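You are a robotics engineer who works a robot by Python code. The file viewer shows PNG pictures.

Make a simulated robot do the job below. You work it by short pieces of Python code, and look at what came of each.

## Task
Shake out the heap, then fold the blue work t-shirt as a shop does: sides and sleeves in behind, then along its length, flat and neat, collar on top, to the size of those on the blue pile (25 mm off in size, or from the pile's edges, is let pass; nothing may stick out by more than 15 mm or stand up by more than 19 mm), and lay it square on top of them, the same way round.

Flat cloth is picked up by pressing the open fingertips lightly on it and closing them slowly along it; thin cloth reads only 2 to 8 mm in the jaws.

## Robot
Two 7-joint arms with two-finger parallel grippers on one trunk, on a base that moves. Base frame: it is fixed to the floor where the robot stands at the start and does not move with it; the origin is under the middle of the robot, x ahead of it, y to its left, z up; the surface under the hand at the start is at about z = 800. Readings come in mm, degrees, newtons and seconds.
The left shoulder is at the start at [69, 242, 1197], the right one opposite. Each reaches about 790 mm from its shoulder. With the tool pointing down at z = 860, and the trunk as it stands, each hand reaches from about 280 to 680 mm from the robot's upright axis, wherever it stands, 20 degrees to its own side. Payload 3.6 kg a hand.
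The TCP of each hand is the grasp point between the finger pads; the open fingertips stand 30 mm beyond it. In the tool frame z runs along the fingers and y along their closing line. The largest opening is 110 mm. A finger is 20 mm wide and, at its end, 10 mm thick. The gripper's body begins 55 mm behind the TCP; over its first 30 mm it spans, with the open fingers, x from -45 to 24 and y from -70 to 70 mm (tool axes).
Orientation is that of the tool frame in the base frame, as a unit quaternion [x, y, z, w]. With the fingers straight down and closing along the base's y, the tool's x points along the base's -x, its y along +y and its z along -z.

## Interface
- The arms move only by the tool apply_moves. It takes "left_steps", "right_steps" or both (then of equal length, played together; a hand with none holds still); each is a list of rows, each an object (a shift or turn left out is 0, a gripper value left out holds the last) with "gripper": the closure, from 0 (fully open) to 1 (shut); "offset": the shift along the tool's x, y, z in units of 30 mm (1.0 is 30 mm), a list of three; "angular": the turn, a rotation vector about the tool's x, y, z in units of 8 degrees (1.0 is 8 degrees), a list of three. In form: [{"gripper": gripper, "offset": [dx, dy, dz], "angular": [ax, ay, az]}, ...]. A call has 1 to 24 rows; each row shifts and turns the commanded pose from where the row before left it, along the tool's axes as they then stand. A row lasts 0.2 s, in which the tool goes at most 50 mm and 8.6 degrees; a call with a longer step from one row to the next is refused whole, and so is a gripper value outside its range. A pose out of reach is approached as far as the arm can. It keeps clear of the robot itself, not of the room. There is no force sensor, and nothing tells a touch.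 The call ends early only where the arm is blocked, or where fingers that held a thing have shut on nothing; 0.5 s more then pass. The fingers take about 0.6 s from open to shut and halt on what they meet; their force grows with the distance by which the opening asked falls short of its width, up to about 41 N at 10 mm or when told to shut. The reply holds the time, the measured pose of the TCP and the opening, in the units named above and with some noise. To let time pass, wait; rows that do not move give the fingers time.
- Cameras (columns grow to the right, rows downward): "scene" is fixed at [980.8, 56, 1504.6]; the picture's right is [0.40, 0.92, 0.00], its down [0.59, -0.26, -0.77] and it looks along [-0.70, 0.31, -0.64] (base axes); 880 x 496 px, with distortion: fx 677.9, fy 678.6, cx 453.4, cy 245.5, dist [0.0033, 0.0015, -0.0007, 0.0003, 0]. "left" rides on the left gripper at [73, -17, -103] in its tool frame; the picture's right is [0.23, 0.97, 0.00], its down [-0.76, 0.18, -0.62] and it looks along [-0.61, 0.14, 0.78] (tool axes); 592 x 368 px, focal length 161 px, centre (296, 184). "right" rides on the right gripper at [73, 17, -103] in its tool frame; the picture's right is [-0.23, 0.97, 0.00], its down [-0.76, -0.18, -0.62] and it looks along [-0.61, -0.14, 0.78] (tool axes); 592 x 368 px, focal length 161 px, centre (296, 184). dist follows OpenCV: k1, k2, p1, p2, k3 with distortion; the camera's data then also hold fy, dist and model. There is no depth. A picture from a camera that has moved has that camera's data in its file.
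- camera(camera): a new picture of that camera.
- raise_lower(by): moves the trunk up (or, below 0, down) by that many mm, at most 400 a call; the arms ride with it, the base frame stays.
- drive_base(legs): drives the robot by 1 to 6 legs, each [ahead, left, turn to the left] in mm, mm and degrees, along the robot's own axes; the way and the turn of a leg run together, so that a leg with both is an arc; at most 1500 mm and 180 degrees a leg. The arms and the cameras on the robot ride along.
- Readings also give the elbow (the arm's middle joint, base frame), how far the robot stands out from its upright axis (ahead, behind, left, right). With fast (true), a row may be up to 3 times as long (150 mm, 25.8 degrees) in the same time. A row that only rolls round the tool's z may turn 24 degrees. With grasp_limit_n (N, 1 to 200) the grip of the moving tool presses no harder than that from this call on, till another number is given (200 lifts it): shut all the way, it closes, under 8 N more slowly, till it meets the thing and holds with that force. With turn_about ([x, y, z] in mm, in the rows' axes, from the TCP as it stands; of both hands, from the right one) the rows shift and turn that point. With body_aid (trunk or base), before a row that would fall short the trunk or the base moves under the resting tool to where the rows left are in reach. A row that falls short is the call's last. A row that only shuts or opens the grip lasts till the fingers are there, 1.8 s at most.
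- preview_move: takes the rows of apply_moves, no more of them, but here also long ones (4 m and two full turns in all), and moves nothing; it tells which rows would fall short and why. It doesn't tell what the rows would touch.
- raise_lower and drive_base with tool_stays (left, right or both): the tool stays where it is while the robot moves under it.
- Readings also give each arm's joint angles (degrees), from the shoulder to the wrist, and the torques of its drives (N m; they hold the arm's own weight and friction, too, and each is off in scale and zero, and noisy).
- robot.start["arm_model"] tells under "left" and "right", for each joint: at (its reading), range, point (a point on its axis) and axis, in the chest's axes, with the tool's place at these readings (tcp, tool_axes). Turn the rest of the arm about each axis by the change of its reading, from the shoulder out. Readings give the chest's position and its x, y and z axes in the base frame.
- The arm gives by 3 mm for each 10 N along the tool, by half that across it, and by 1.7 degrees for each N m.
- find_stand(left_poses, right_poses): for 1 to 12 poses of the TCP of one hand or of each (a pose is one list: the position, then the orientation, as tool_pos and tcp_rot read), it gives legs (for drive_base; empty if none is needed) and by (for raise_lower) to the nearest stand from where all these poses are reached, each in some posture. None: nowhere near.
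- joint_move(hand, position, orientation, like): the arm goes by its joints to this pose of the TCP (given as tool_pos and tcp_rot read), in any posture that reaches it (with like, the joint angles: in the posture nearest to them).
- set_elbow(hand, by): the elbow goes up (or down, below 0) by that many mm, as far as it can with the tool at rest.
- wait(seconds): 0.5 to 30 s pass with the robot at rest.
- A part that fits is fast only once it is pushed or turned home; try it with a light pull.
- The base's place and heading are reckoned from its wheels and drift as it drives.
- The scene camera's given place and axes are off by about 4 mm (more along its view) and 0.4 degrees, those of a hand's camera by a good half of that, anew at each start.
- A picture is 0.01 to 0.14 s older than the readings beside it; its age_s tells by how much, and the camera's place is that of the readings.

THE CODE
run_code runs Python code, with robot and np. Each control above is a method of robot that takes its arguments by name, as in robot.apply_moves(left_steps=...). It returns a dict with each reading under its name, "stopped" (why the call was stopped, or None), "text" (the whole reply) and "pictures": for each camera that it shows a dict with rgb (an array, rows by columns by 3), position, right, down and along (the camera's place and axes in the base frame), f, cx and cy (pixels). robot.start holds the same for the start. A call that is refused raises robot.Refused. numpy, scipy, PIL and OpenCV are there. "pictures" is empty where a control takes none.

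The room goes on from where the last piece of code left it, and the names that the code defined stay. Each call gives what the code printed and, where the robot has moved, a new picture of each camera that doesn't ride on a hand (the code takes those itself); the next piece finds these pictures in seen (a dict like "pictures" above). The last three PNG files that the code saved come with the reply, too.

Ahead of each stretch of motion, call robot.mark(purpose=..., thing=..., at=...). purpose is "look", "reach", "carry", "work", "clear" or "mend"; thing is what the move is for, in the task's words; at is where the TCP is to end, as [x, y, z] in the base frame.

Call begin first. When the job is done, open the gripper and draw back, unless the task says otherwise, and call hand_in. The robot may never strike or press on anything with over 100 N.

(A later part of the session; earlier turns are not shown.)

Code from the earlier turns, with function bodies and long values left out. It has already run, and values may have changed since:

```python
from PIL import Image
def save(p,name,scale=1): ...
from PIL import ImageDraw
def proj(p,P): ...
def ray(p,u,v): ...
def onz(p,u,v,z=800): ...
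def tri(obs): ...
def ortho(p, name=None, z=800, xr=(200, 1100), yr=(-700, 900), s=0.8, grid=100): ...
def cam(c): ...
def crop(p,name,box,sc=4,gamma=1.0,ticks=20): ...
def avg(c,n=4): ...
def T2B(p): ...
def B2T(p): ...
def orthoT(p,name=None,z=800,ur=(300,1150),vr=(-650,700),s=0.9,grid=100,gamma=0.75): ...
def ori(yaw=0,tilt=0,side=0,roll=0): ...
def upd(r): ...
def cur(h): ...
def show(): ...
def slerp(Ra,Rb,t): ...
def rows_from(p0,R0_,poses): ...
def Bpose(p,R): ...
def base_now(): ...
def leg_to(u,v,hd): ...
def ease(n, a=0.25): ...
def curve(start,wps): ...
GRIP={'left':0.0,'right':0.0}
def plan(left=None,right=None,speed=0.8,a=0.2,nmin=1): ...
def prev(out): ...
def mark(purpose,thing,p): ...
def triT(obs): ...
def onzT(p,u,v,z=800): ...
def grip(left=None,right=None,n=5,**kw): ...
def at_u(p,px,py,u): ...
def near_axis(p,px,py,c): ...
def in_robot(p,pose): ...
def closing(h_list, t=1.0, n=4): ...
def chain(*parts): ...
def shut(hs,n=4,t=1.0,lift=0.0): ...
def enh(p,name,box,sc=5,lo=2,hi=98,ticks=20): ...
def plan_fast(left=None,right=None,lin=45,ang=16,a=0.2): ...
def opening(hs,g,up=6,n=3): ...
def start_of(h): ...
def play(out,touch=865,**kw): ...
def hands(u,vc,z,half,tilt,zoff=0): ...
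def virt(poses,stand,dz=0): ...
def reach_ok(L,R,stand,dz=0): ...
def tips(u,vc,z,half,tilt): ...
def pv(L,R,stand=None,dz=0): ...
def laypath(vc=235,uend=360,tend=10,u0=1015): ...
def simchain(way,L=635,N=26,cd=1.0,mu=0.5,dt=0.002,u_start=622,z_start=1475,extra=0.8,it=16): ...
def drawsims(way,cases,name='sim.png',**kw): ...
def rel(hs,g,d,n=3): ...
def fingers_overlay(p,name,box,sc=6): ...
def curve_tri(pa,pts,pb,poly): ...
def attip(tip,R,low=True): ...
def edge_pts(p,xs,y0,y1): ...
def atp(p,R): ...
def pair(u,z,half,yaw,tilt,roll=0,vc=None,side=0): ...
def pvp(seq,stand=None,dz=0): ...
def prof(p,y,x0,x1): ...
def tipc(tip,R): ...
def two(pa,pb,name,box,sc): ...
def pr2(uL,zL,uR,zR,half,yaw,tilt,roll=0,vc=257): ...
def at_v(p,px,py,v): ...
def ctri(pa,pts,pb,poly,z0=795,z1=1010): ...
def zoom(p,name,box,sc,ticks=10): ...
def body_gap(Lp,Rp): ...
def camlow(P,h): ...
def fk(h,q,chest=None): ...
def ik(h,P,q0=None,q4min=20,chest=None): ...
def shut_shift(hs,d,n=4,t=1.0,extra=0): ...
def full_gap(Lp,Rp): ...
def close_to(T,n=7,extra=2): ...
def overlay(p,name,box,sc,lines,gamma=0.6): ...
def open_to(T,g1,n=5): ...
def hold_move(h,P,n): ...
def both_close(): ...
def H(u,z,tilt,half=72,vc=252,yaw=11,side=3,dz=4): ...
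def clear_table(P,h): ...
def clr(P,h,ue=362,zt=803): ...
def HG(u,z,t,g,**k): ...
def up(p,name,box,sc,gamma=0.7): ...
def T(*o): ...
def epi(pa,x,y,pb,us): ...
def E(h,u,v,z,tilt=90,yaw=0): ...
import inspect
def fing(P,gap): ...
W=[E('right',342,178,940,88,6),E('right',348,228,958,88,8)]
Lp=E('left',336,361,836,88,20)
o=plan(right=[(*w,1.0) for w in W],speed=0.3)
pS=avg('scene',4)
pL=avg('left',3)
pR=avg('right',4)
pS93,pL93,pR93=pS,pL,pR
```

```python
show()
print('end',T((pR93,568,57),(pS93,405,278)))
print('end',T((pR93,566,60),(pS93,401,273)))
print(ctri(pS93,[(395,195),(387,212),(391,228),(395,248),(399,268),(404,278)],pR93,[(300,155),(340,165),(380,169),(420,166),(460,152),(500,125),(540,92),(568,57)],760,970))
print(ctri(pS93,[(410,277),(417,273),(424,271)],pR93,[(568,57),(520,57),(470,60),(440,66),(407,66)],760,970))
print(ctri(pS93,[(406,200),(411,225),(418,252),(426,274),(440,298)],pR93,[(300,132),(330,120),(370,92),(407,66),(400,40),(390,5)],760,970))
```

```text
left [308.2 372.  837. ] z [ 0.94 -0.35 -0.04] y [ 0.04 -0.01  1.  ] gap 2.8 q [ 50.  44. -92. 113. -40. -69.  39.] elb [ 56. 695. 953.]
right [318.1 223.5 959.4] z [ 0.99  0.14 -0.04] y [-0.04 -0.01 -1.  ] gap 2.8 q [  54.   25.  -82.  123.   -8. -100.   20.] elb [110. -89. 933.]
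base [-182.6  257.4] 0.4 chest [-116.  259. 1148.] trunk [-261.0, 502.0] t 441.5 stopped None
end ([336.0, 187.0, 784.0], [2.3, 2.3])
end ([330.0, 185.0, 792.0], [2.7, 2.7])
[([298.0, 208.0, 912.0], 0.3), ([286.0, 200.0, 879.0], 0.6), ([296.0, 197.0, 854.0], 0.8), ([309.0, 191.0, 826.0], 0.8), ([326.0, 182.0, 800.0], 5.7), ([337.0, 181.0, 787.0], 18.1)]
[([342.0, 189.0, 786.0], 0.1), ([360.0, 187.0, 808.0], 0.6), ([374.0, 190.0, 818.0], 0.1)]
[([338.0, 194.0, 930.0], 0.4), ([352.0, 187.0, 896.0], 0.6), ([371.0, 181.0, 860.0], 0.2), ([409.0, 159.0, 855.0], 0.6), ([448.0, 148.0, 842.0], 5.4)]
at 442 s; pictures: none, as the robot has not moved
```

```python
W=[E('right',342,172,945,88,6),E('right',335,134,900,88,4),E('right',330,121,838,88,4)]
mark('work','blue work t-shirt (lay the hem out to the right rim)',W[-1][0])
o=plan(right=[(*w,1.0) for w in W],speed=0.4)
print(len(o['right']),prev(o)[:100])
r=play(o); show()
pS=avg('scene',4); pL=avg('left',3); pR=avg('right',4)
pS94,pL94,pR94=pS,pL,pR
crop(pS,'s.png',(320,160,670,410),3.1,0.7); up(pL,'l.png',(180,60,420,240),4,0.55);up(pR,'r.png',(260,20,500,215),4.4,0.55)
```

```text
9 every row is in reach
left [308.1 372.1 837.1] z [ 0.94 -0.35 -0.04] y [ 0.03 -0.01  1.  ] gap 2.8 q [ 50.  44. -92. 113. -40. -69.  39.] elb [ 56. 696. 953.]
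right [300.  119.6 838.2] z [ 1.    0.07 -0.03] y [-0.04  0.   -1.  ] gap 2.8 q [ 45.  41. -89. 115. -29. -91.  40.] elb [  49. -163.  932.]
base [-182.6  257.4] 0.4 chest [-116.  259. 1148.] trunk [-261.0, 502.0] t 444.3 stopped None
at 447 s; pictures: scene, s.png, l.png, r.png
```

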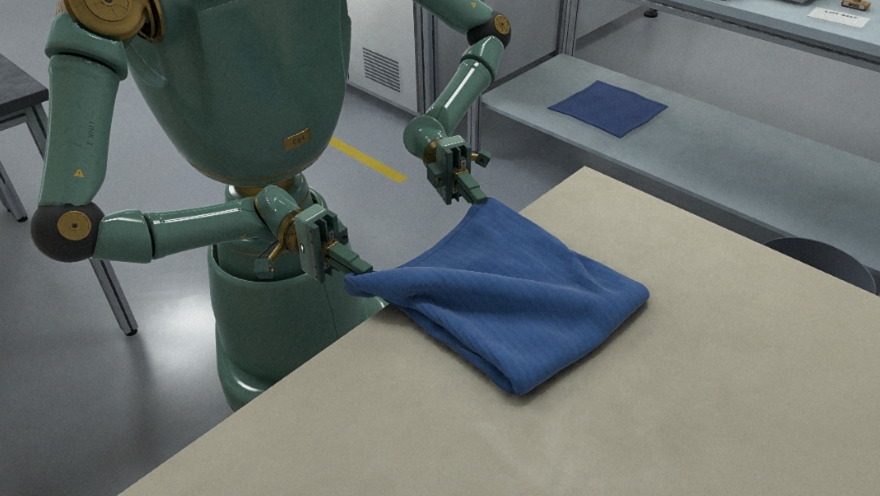

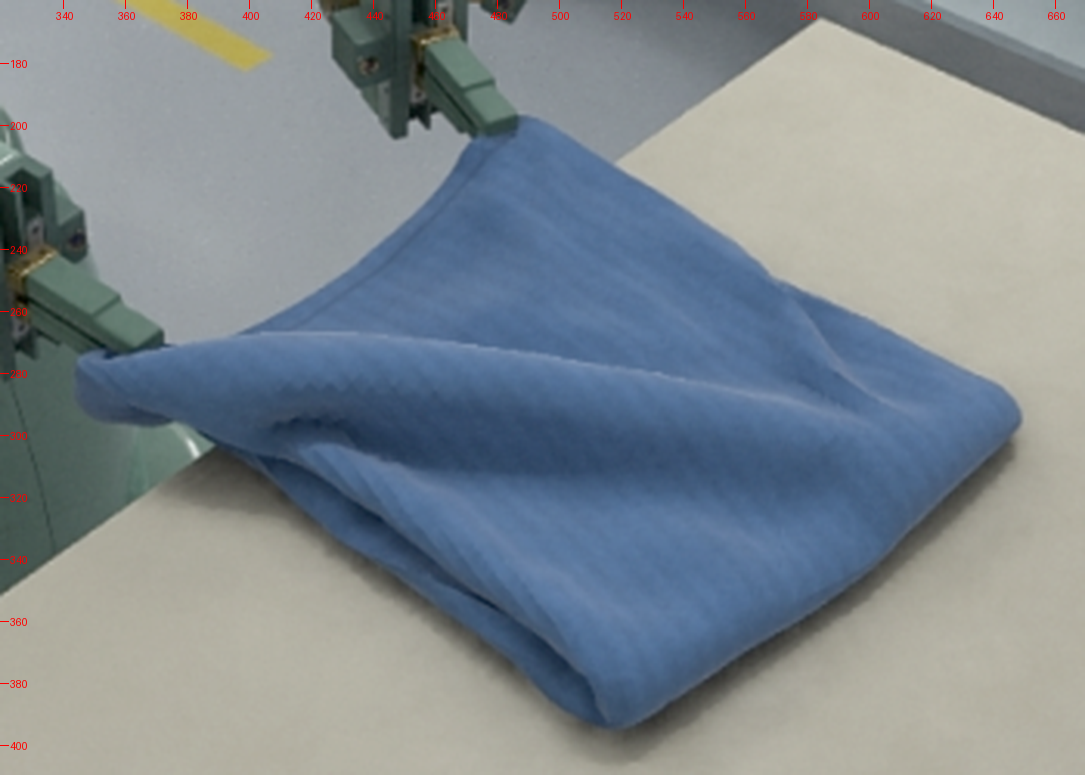

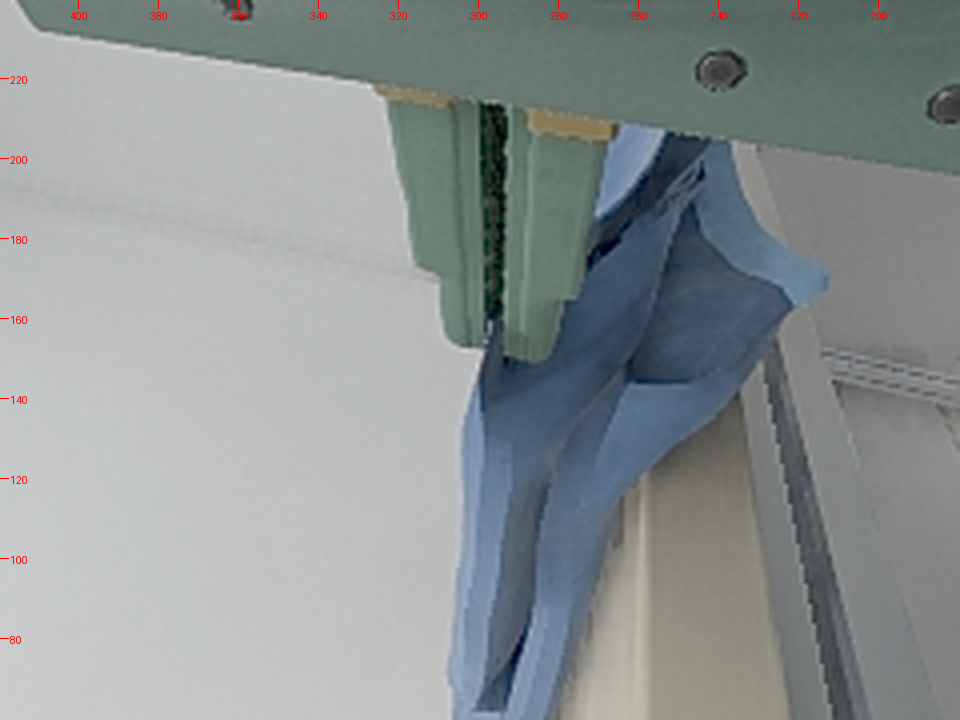

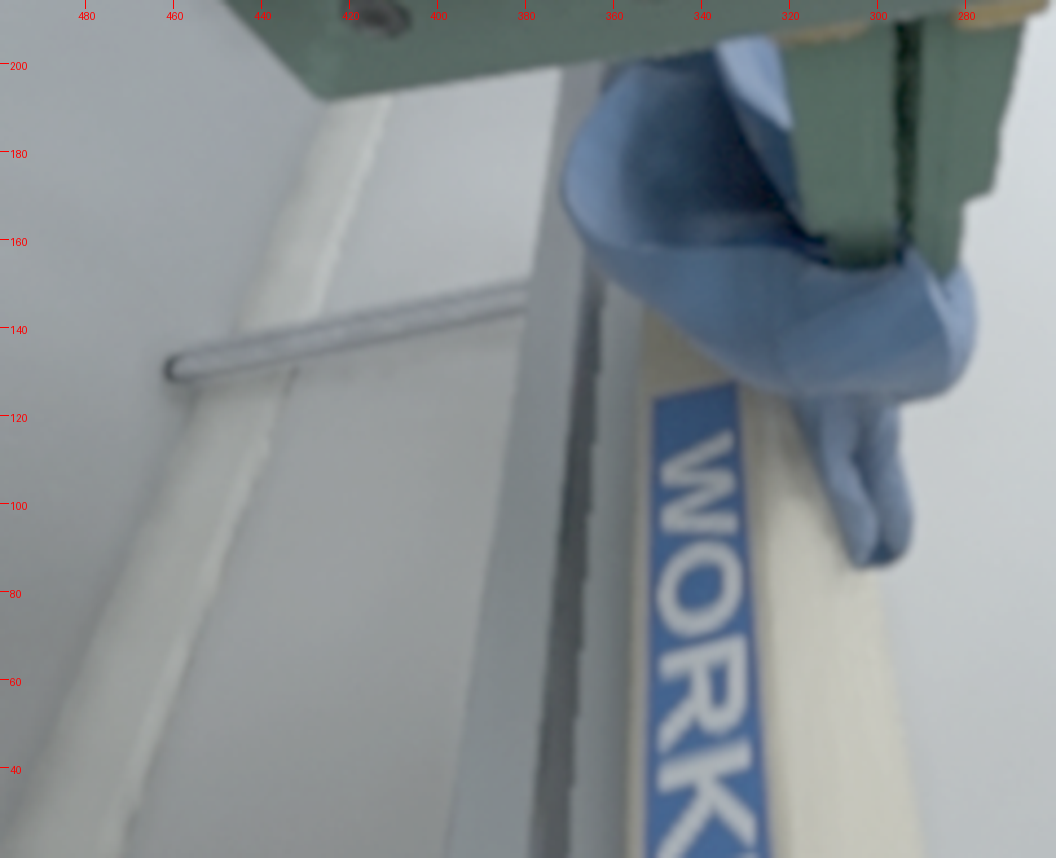

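```python
pR=avg('right',12); pL=avg('left',8); pS=avg('scene',8)
pS94,pL94,pR94=pS,pL,pR
def enh(p,name,box,sc,lo=15,hi=150,rot=0):
    a=p['rgb'].astype(float)[box[1]:box[3],box[0]:box[2]]
    g=a.mean(2); g=np.clip((np.log(g+3)-np.log(lo))/(np.log(hi)-np.log(lo)),0,1)*255
    im=Image.fromarray(g.astype(np.uint8)).convert('RGB'); im=im.resize((int(im.width*sc),int(im.height*sc)),Image.BICUBIC)
    if rot: im=im.rotate(180)
    d=ImageDraw.Draw(im)
    for u in range((box[0]//10+1)*10,box[2],10):
        x=(u-box[0]+.5)*sc; x=im.width-x if rot else x; d.line([(x,0),(x,8)],fill=(255,0,0)); d.text((x-8,10),str(u),fill=(255,0,0))
    for v in range((box[1]//10+1)*10,box[3],10):
        y=(v-box[1]+.5)*sc; y=im.height-y if rot else y; d.line([(0,y),(8,y)],fill=(255,0,0)); d.text((10,y-4),str(v),fill=(255,0,0))
    im.save(name)
enh(pR,'r.png',(290,115,385,212),9.5,14,140,1); enh(pL,'l.png',(205,140,290,212),11,14,150,1); crop(pS,'s.png',(335,245,485,365),7,0.55,10)
for px in [(312,156),(330,158),(350,158),(365,161),(371,172),(369,185),(360,197),(350,202),(318,162),(330,185),(337,203)]:
    print(px,[at_u(pR,*px,u).tolist() for u in(290,305,320,335)])
```

```text
(312, 156) [[290.0, 96.0, 824.0], [305.0, 105.0, 824.0], [320.0, 115.0, 823.0], [335.0, 125.0, 823.0]]
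(330, 158) [[290.0, 100.0, 813.0], [305.0, 111.0, 811.0], [320.0, 121.0, 809.0], [335.0, 132.0, 806.0]]
(350, 158) [[290.0, 104.0, 800.0], [305.0, 115.0, 796.0], [320.0, 126.0, 791.0], [335.0, 137.0, 787.0]]
(365, 161) [[290.0, 109.0, 791.0], [305.0, 121.0, 784.0], [320.0, 133.0, 778.0], [335.0, 145.0, 772.0]]
(371, 172) [[290.0, 119.0, 786.0], [305.0, 133.0, 779.0], [320.0, 147.0, 772.0], [335.0, 161.0, 765.0]]
(369, 185) [[290.0, 132.0, 786.0], [305.0, 148.0, 779.0], [320.0, 164.0, 773.0], [335.0, 181.0, 766.0]]
(360, 197) [[290.0, 144.0, 792.0], [305.0, 162.0, 787.0], [320.0, 180.0, 781.0], [335.0, 199.0, 775.0]]
(350, 202) [[290.0, 148.0, 800.0], [305.0, 167.0, 796.0], [320.0, 186.0, 792.0], [335.0, 205.0, 787.0]]
(318, 162) [[290.0, 101.0, 821.0], [305.0, 112.0, 820.0], [320.0, 123.0, 819.0], [335.0, 134.0, 818.0]]
(330, 185) [[290.0, 124.0, 815.0], [305.0, 139.0, 813.0], [320.0, 153.0, 811.0], [335.0, 168.0, 809.0]]
(337, 203) [[290.0, 146.0, 811.0], [305.0, 165.0, 809.0], [320.0, 183.0, 806.0], [335.0, 202.0, 804.0]]
at 447 s; pictures: r.png, l.png, s.png
```

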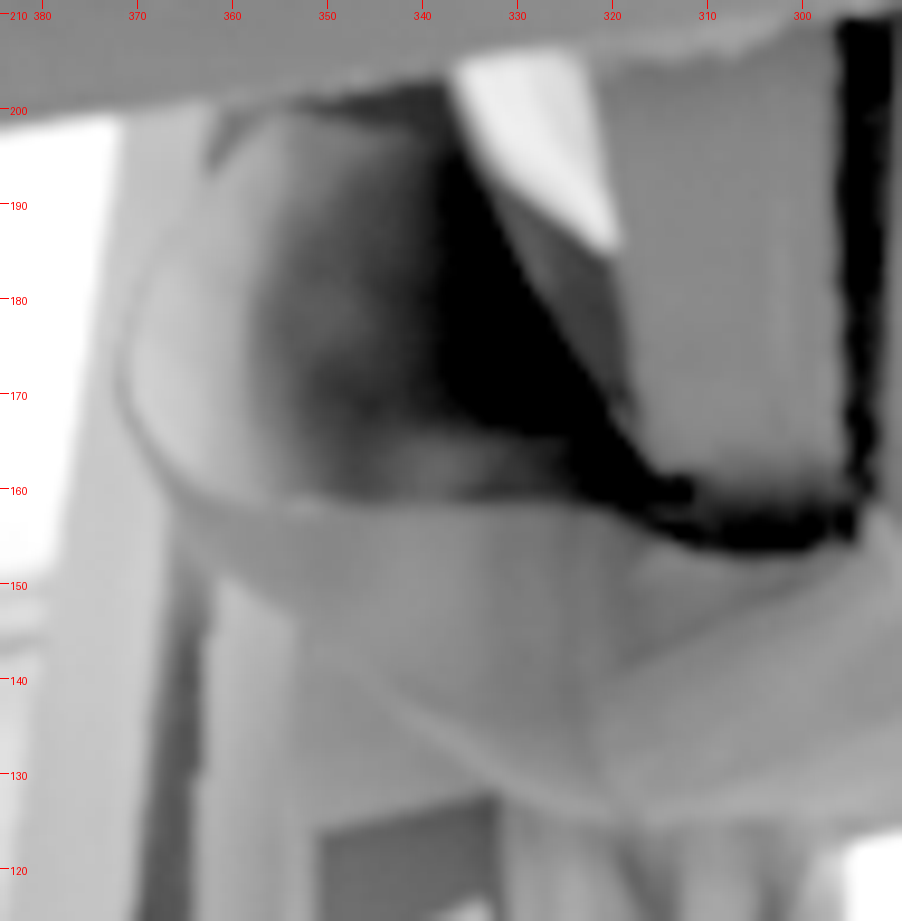

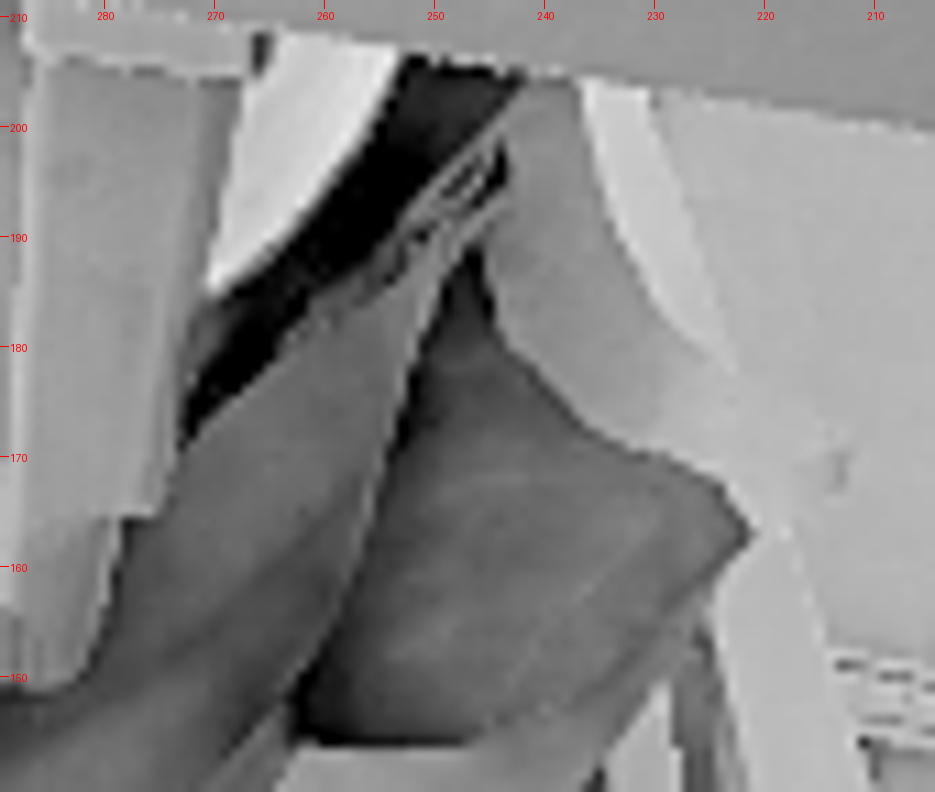

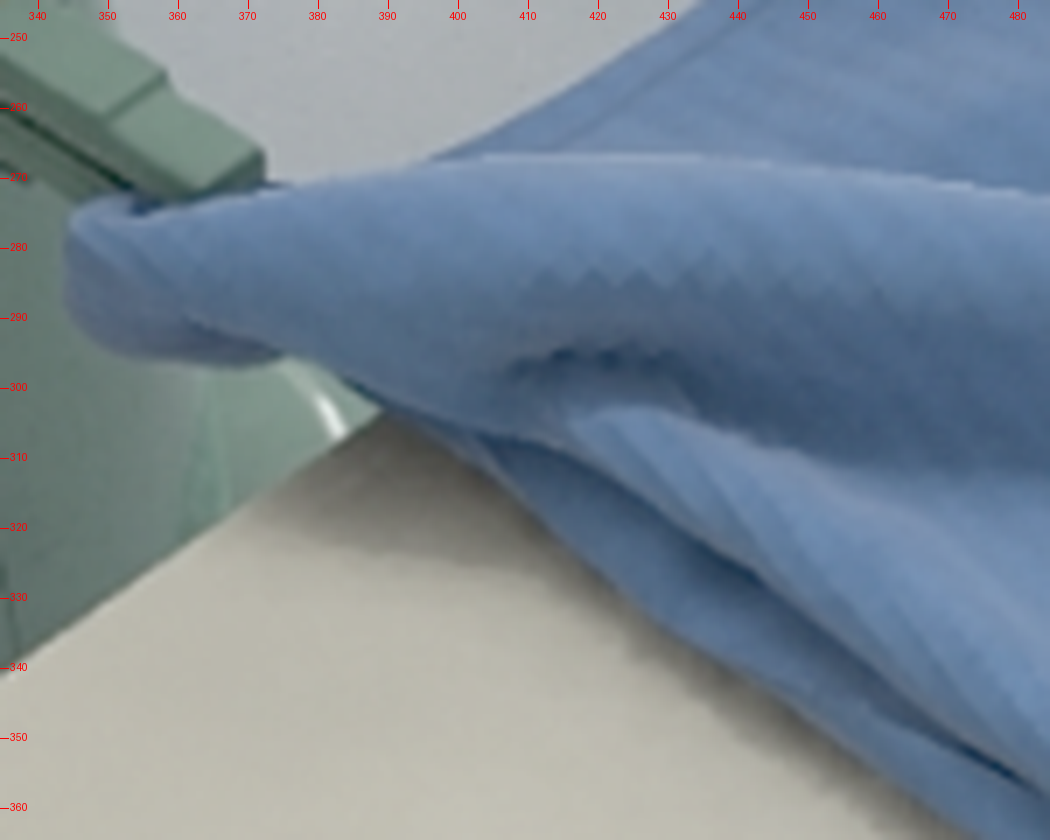

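```python
for ry in(20,30,40):
    Rp=E('right',330,121,840,88,ry)
    print(ry,[[full_gap(E('left',u,v,z,88,ly),Rp) for (u,v,z) in((290,170,786),(328,132,786),(320,165,765),(338,205,815))] for ly in(35,45,55)])
for Lp,Rp in[(E('left',328,132,786,88,45),E('right',330,121,840,88,30)),(E('left',320,165,762,88,45),E('right',330,121,832,88,30))]:
    print(pv(Lp,Rp)); print(clr(Lp,'left'),clr(Rp,'right'))
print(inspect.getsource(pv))
```

```text
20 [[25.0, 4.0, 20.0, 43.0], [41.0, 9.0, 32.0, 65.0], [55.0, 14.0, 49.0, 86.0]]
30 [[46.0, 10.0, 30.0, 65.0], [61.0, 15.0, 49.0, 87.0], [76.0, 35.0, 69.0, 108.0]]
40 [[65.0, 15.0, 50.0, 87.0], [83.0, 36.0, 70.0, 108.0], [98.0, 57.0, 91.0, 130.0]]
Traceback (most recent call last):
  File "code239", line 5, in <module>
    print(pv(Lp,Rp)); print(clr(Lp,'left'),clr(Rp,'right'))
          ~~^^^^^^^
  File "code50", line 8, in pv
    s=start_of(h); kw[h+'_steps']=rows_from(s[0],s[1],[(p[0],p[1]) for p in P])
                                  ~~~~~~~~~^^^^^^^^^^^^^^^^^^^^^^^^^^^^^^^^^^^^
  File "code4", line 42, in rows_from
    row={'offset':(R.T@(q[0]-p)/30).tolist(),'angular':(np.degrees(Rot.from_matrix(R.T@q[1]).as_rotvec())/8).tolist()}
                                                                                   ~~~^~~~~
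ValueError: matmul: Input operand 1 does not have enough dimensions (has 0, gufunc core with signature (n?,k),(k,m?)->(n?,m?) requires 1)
at 447 s; pictures: none, as the robot has not moved
```

```python
Lpre=E('left',272,188,788,88,50); Rp=E('right',330,121,840,88,36)
print(pv([Lpre,E('left',328,132,786,88,50),E('left',320,165,762,88,50),E('left',340,205,815,88,40)],[Rp]*4))
L0=E('left',329,362,825,88,20); L1=E('left',292,372,824,88,22)
o=chain(lambda:plan(left=[(*L0,1.0)],speed=0.25,nmin=2),
        lambda:rel(['left'],1-16/110,(-3,1,0),n=2),
        lambda:plan(left=[(*L1,1-22/110),(*E('left',274,300,808,88,35),1-34/110),(*Lpre,1-34/110)],right=[(*Rp,1.0)],speed=0.55))
print(len(o['left']),prev(o)[:200]); print(min(full_gap(a,b) for a,b in zip(o['left'],o['right'])))
oA=o
```

```text
every row is in reach
12 every row is in reach
102.0
at 447 s; pictures: scene
```

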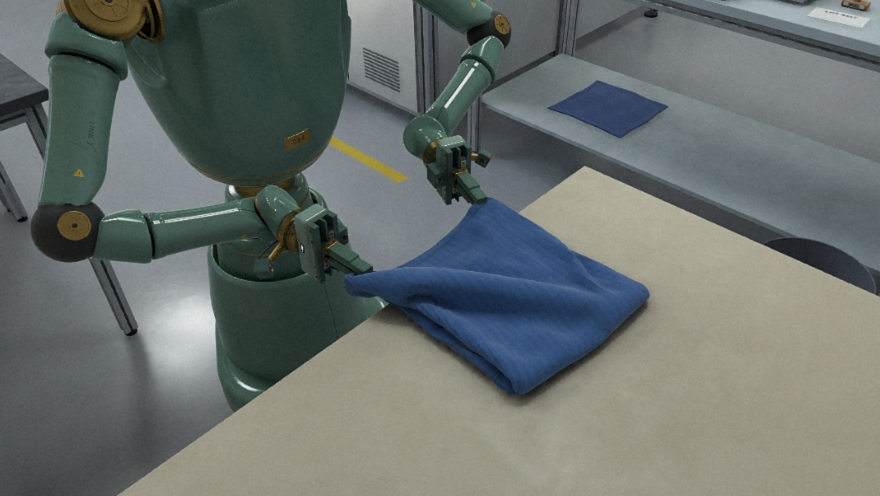

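```python
mark('reach','blue work t-shirt (right side flap)',Lpre[0])
r=play(oA); show()
pS=avg('scene',4); pL=avg('left',5); pR=avg('right',6)
pS95,pL95,pR95=pS,pL,pR
crop(pS,'s.png',(320,160,670,410),3.1,0.7); up(pL,'l.png',(190,20,400,215),5,0.55);up(pR,'r.png',(260,20,470,215),5,0.55)
```

```text
left [252.6 212.6 789.3] z [ 0.64 -0.77 -0.03] y [ 0.02 -0.03  1.  ] gap 33.6 q [  56.   26. -106.   97.  -61.  -50.   47.] elb [103. 613. 932.]
right [306.2 103.1 840.2] z [ 0.81  0.59 -0.04] y [-0.03 -0.02 -1.  ] gap 2.8 q [  62.   56. -104.  111.  -64.  -51.   59.] elb [  55. -225. 1014.]
base [-182.6  257.4] 0.4 chest [-116.  258. 1148.] trunk [-261.0, 502.0] t 449.4 stopped None
at 450 s; pictures: scene, s.png, l.png, r.png
```

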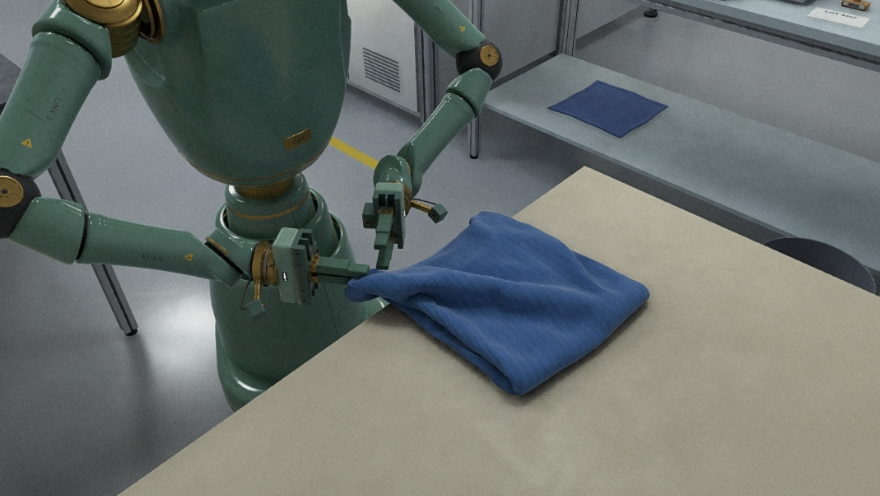

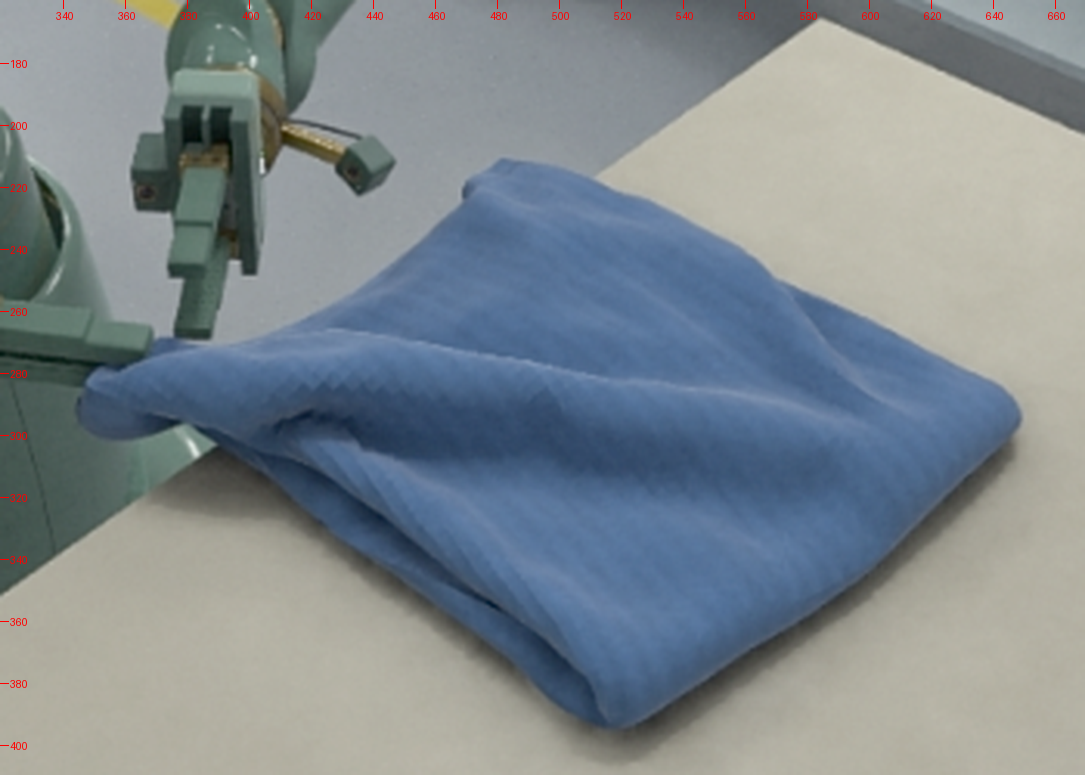

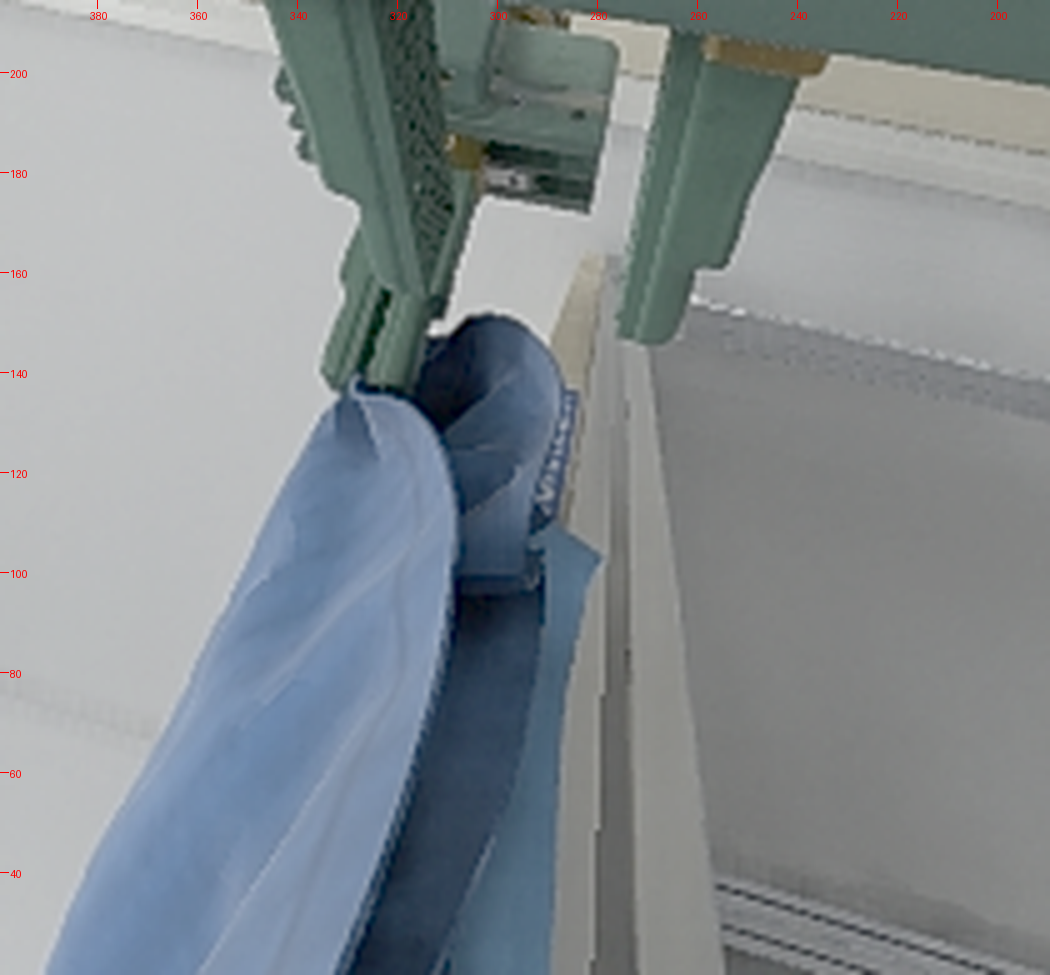

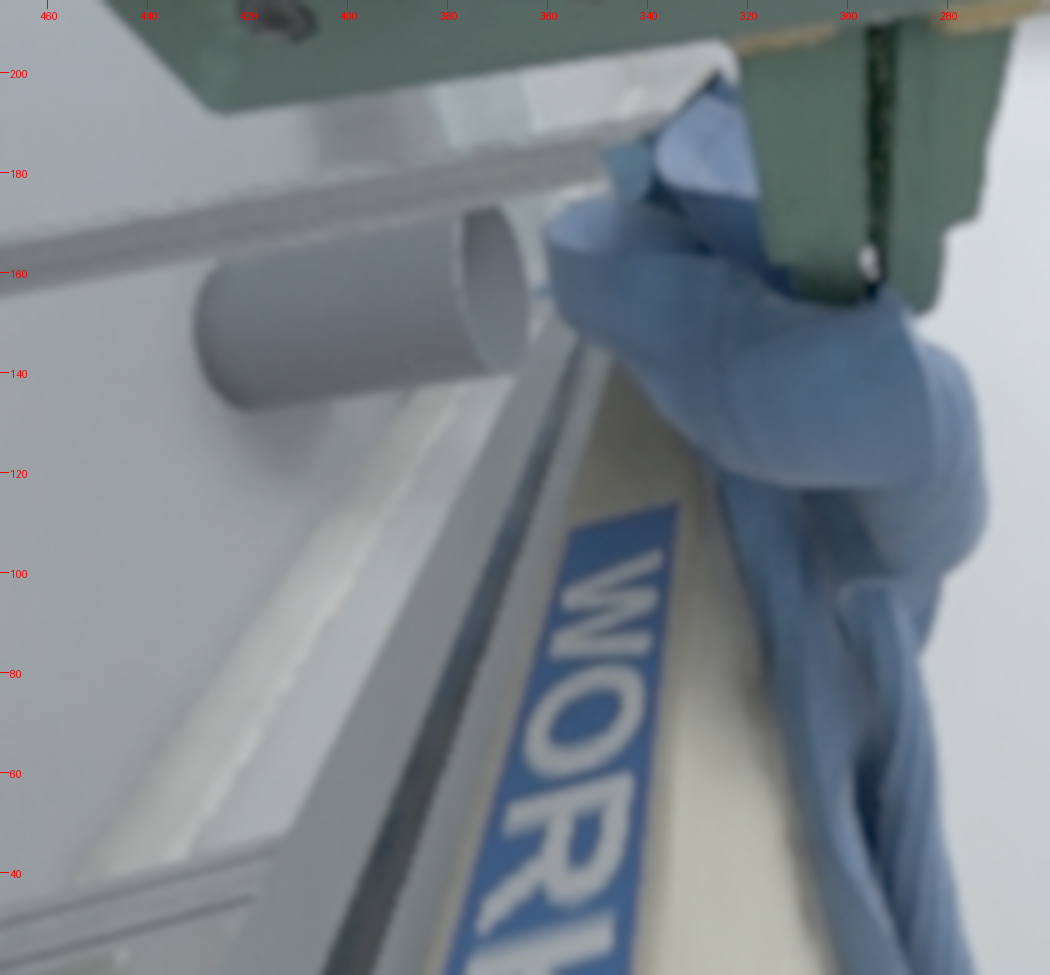

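```python
enh(pL,'l.png',(270,70,345,165),10,14,170,1); enh(pR,'r.png',(295,125,375,205),11,14,170,1)
def ctri2(pa,pts,pb,poly,u0=270,u1=380):
    poly=np.array(poly,float); D=np.vstack([np.linspace(poly[i],poly[i+1],30) for i in range(len(poly)-1)]); out=[]
    for (x,y) in pts:
        d=B2T(ray(pa,x,y)); o=B2T(pa['position']); ts=np.arange(60,420,0.5); P=o+ts[:,None]*d/np.linalg.norm(d)
        P=P[(P[:,0]>u0)&(P[:,0]<u1)]
        uv=proj(pb,T2B(P)); dd=np.nan_to_num(np.linalg.norm(uv[:,None]-D[None],axis=2).min(1),nan=1e9)
        ks=[k for k in range(1,len(dd)-1) if dd[k]<=dd[k-1] and dd[k]<dd[k+1] and dd[k]<4]
        out.append(((x,y),[(P[k].round(0).tolist(),round(float(dd[k]),1)) for k in ks][:4]))
    return out
for a in ctri2(pL,[(308,149),(302,152),(296,150),(291,145),(287.5,138),(288,130),(291,122),(294,112),(294,102)],pR,[(312,156),(322,161),(335,163),(345,164),(356,165),(359.5,168),(357,173),(348,175),(340,174)]): print(a)
```

```text
((308, 149), [([308.0, 92.0, 813.0], 0.2)])
((302, 152), [([300.0, 100.0, 804.0], 0.1), ([303.0, 86.0, 805.0], 0.1)])
((296, 150), [([302.0, 96.0, 794.0], 0.1)])
((291, 145), [])
((287.5, 138), [])
((288, 130), [])
((291, 122), [([319.0, 152.0, 778.0], 0.1)])
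((294, 112), [([320.0, 175.0, 779.0], 0.1), ([326.0, 162.0, 779.0], 0.1)])
((294, 102), [([324.0, 188.0, 777.0], 0.0), ([331.0, 174.0, 777.0], 0.2)])
at 450 s; pictures: l.png, r.png
```

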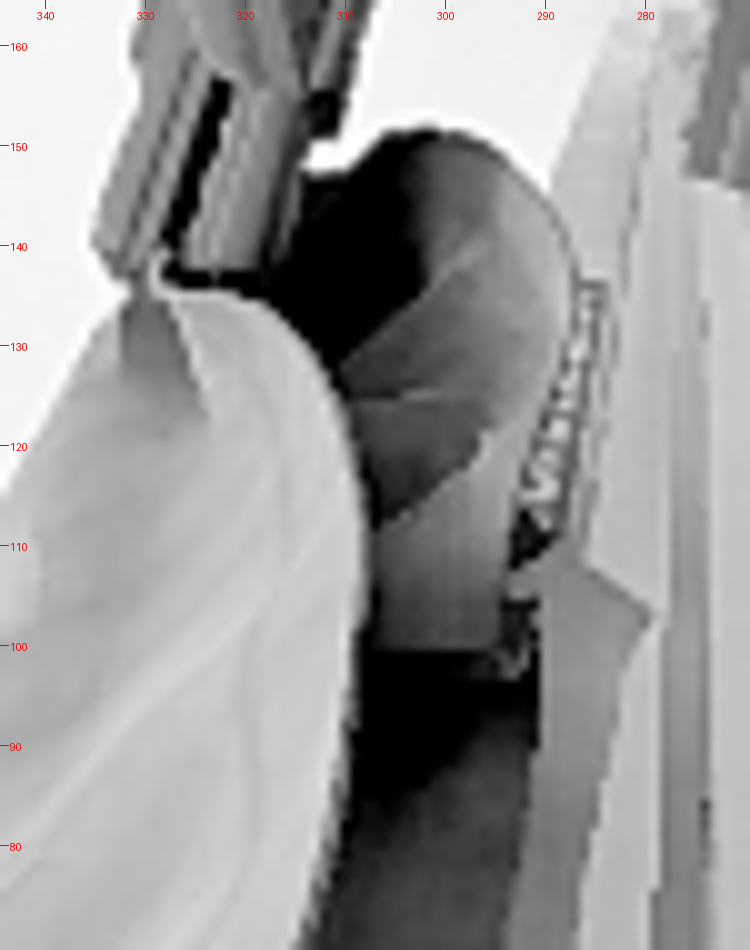

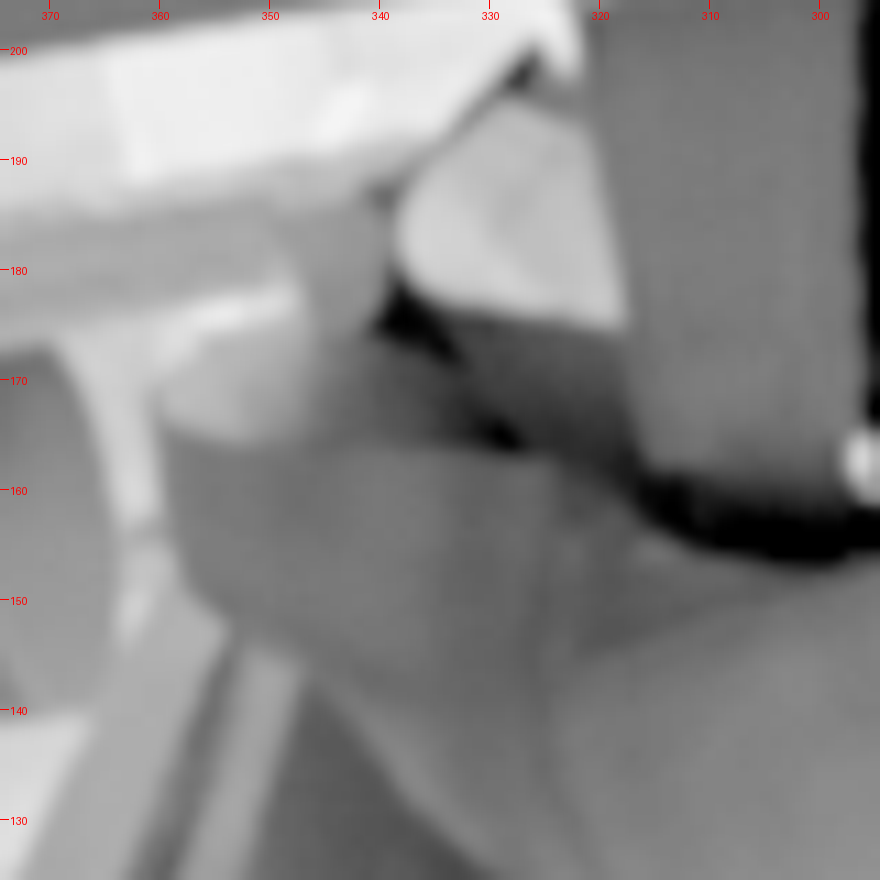

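```python
Lp=E('left',329,129,784,88,50); Rp=E('right',330,121,840,88,36)
print(full_gap(Lp,Rp))
o=plan(left=[(*Lp,GRIP['left'])],speed=0.35)
r=play(o); show()
pS=avg('scene',2); pL=avg('left',4); pR=avg('right',4)
up(pL,'l.png',(240,70,380,215),7,0.55);up(pR,'r.png',(270,90,410,215),7,0.55)
```

```text
35.0
left [309.  152.9 785.4] z [ 0.64 -0.77 -0.04] y [ 0.02 -0.03  1.  ] gap 33.6 q [  59.   13. -104.   81.  -62.  -44.   52.] elb [128. 546. 932.]
right [306.2 103.  840.3] z [ 0.81  0.59 -0.04] y [-0.03 -0.02 -1.  ] gap 2.8 q [  62.   56. -104.  111.  -64.  -51.   59.] elb [  55. -225. 1014.]
base [-182.6  257.4] 0.4 chest [-116.  258. 1148.] trunk [-261.0, 502.0] t 451.4 stopped None
at 452 s; pictures: scene, l.png, r.png
```

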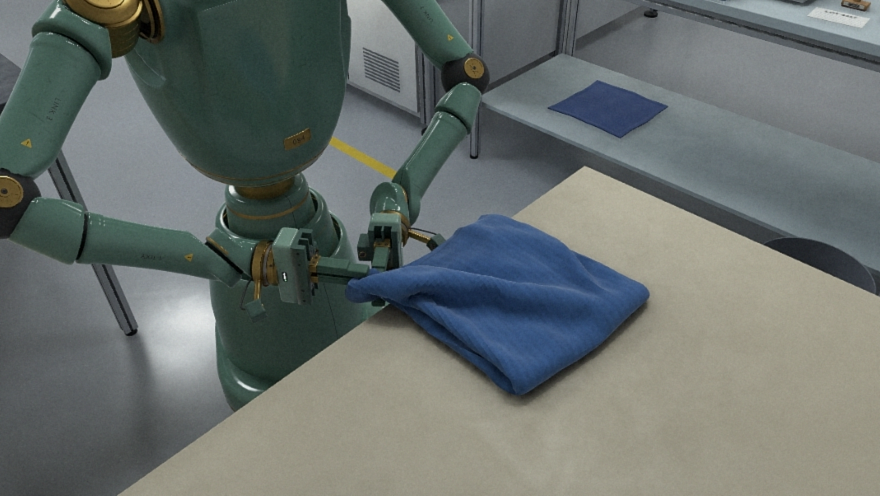

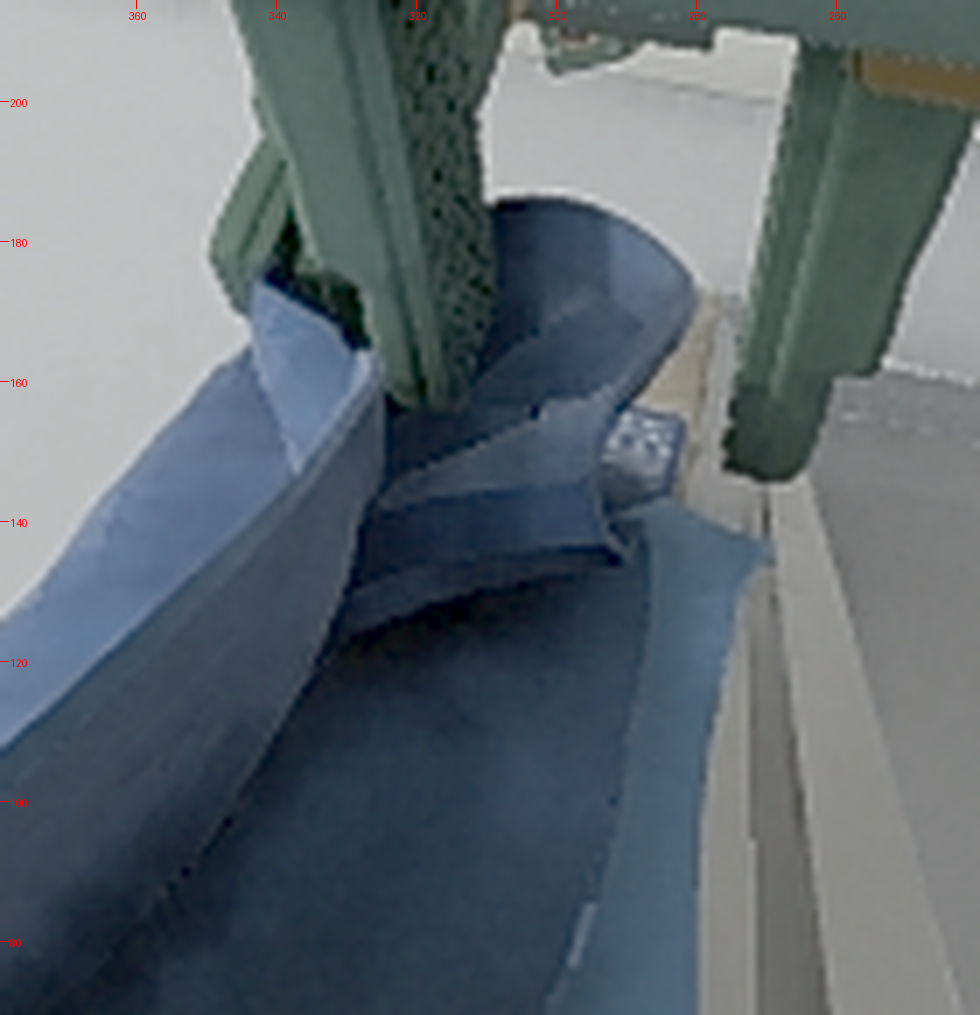

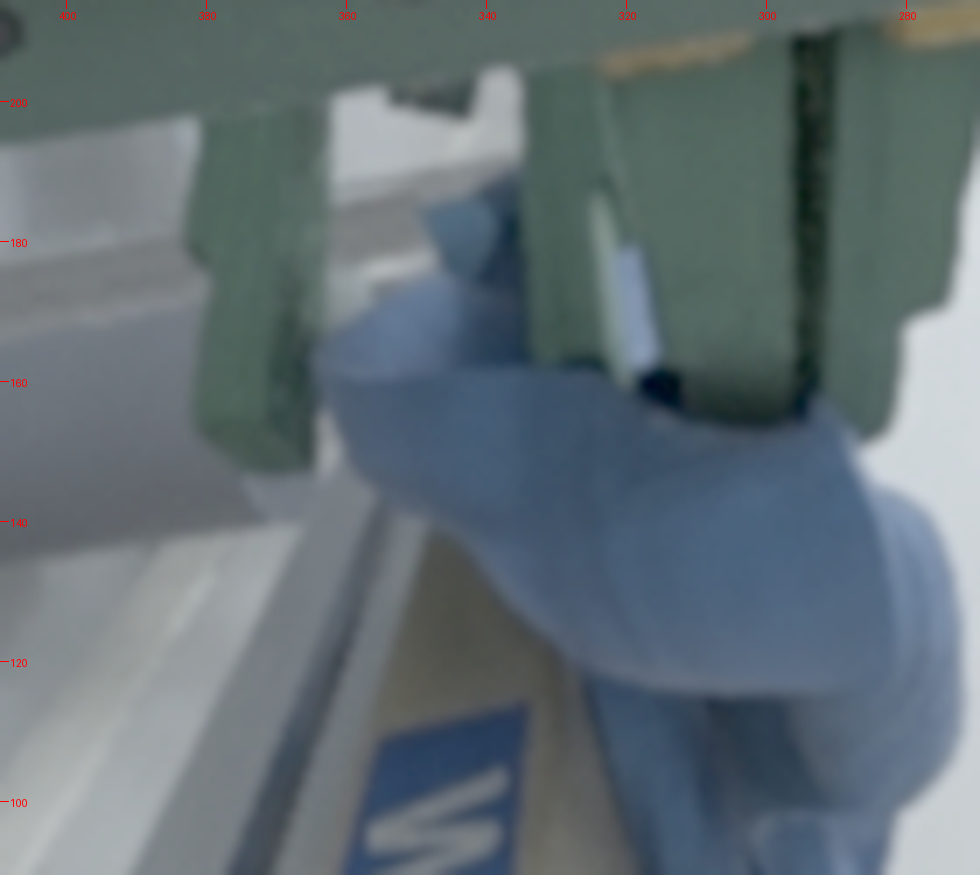

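```python
o=close_to({'left':E('left',331,127,783,88,50)},n=3,extra=2)
r=play(o); show()
pL=avg('left',4); up(pL,'l0.png',(240,70,380,215),6,0.55)
Lp=E('left',322,92,786,88,55); Rp=E('right',335,133,872,88,46)
o=plan(left=[(*Lp,1.0)],right=[(*Rp,1.0)],speed=0.2)
print(len(o['left']),prev(o)[:200],[full_gap(a,b) for a,b in zip(o['left'],o['right'])],clr(Lp,'left'),clr(Rp,'right')); oB=o
```

```text
left [311.5 150.9 784.4] z [ 0.64 -0.77 -0.04] y [ 0.02 -0.03  1.  ] gap 1.8 q [  59.   13. -103.   80.  -62.  -44.   52.] elb [129. 543. 932.]
right [306.2 103.  840.3] z [ 0.81  0.59 -0.04] y [-0.03 -0.02 -1.  ] gap 2.8 q [  62.   56. -104.  111.  -64.  -51.   59.] elb [  55. -225. 1014.]
base [-182.6  257.4] 0.4 chest [-116.  258. 1148.] trunk [-261.0, 502.0] t 452.6 stopped None
6 every row is in reach [31.0, 29.0, 27.0, 28.0, 31.0, 32.0] {'body': 56, 'cam': 21, 'fing': 32} {'body': 70, 'cam': 59, 'fing': 41}
at 453 s; pictures: scene, l0.png
```

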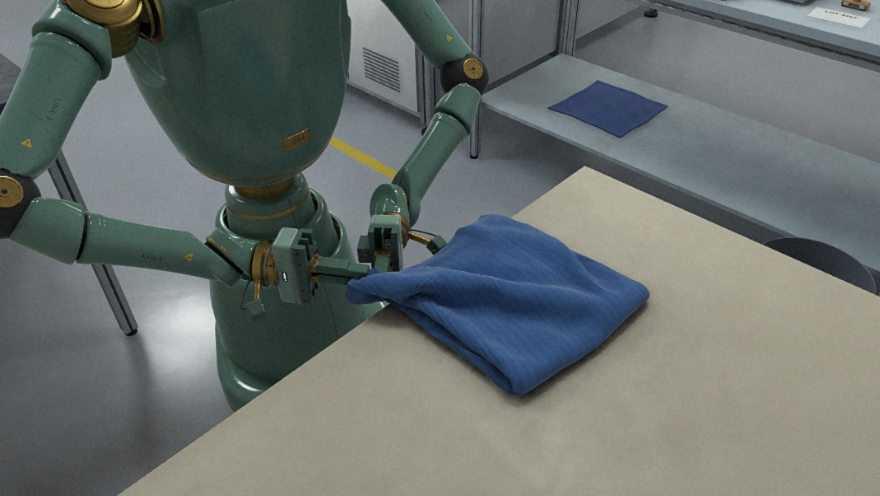

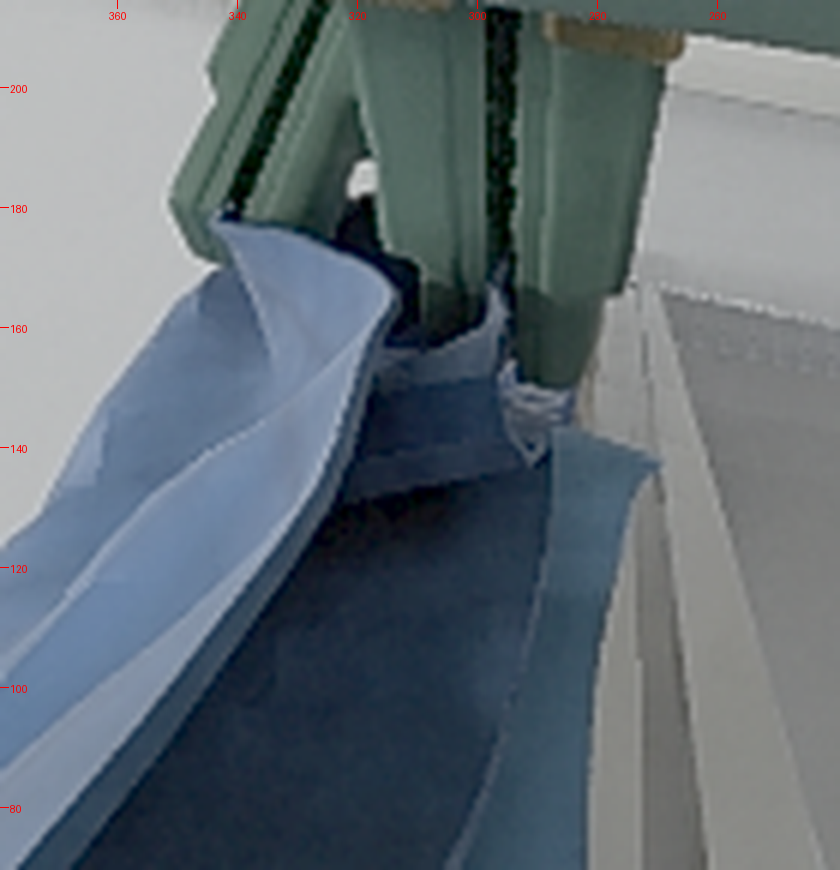

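```python
mark('work','blue work t-shirt (tuck the right side in)',E('left',338,208,815,88,45)[0])
r=play(oB); show()
pS=avg('scene',3); pL=avg('left',5); pR=avg('right',4)
crop(pS,'s.png',(320,160,670,410),3.1,0.7);up(pL,'l.png',(240,50,400,215),6,0.5);up(pR,'r.png',(270,60,450,215),5.5,0.55)
```

```text
left [304.1 117.8 787.9] z [ 0.57 -0.82 -0.04] y [ 0.02 -0.03  1.  ] gap 1.8 q [  60.    8. -105.   76.  -66.  -40.   56.] elb [135. 520. 936.]
right [314.9 111.8 872.7] z [ 0.69  0.72 -0.04] y [-0.03 -0.03 -1.  ] gap 2.8 q [  71.   58. -107.  112.  -77.  -40.   69.] elb [  65. -232. 1043.]
base [-182.6  257.4] 0.4 chest [-116.  258. 1148.] trunk [-261.0, 502.0] t 454.3 stopped None
at 454 s; pictures: scene, s.png, l.png, r.png
```

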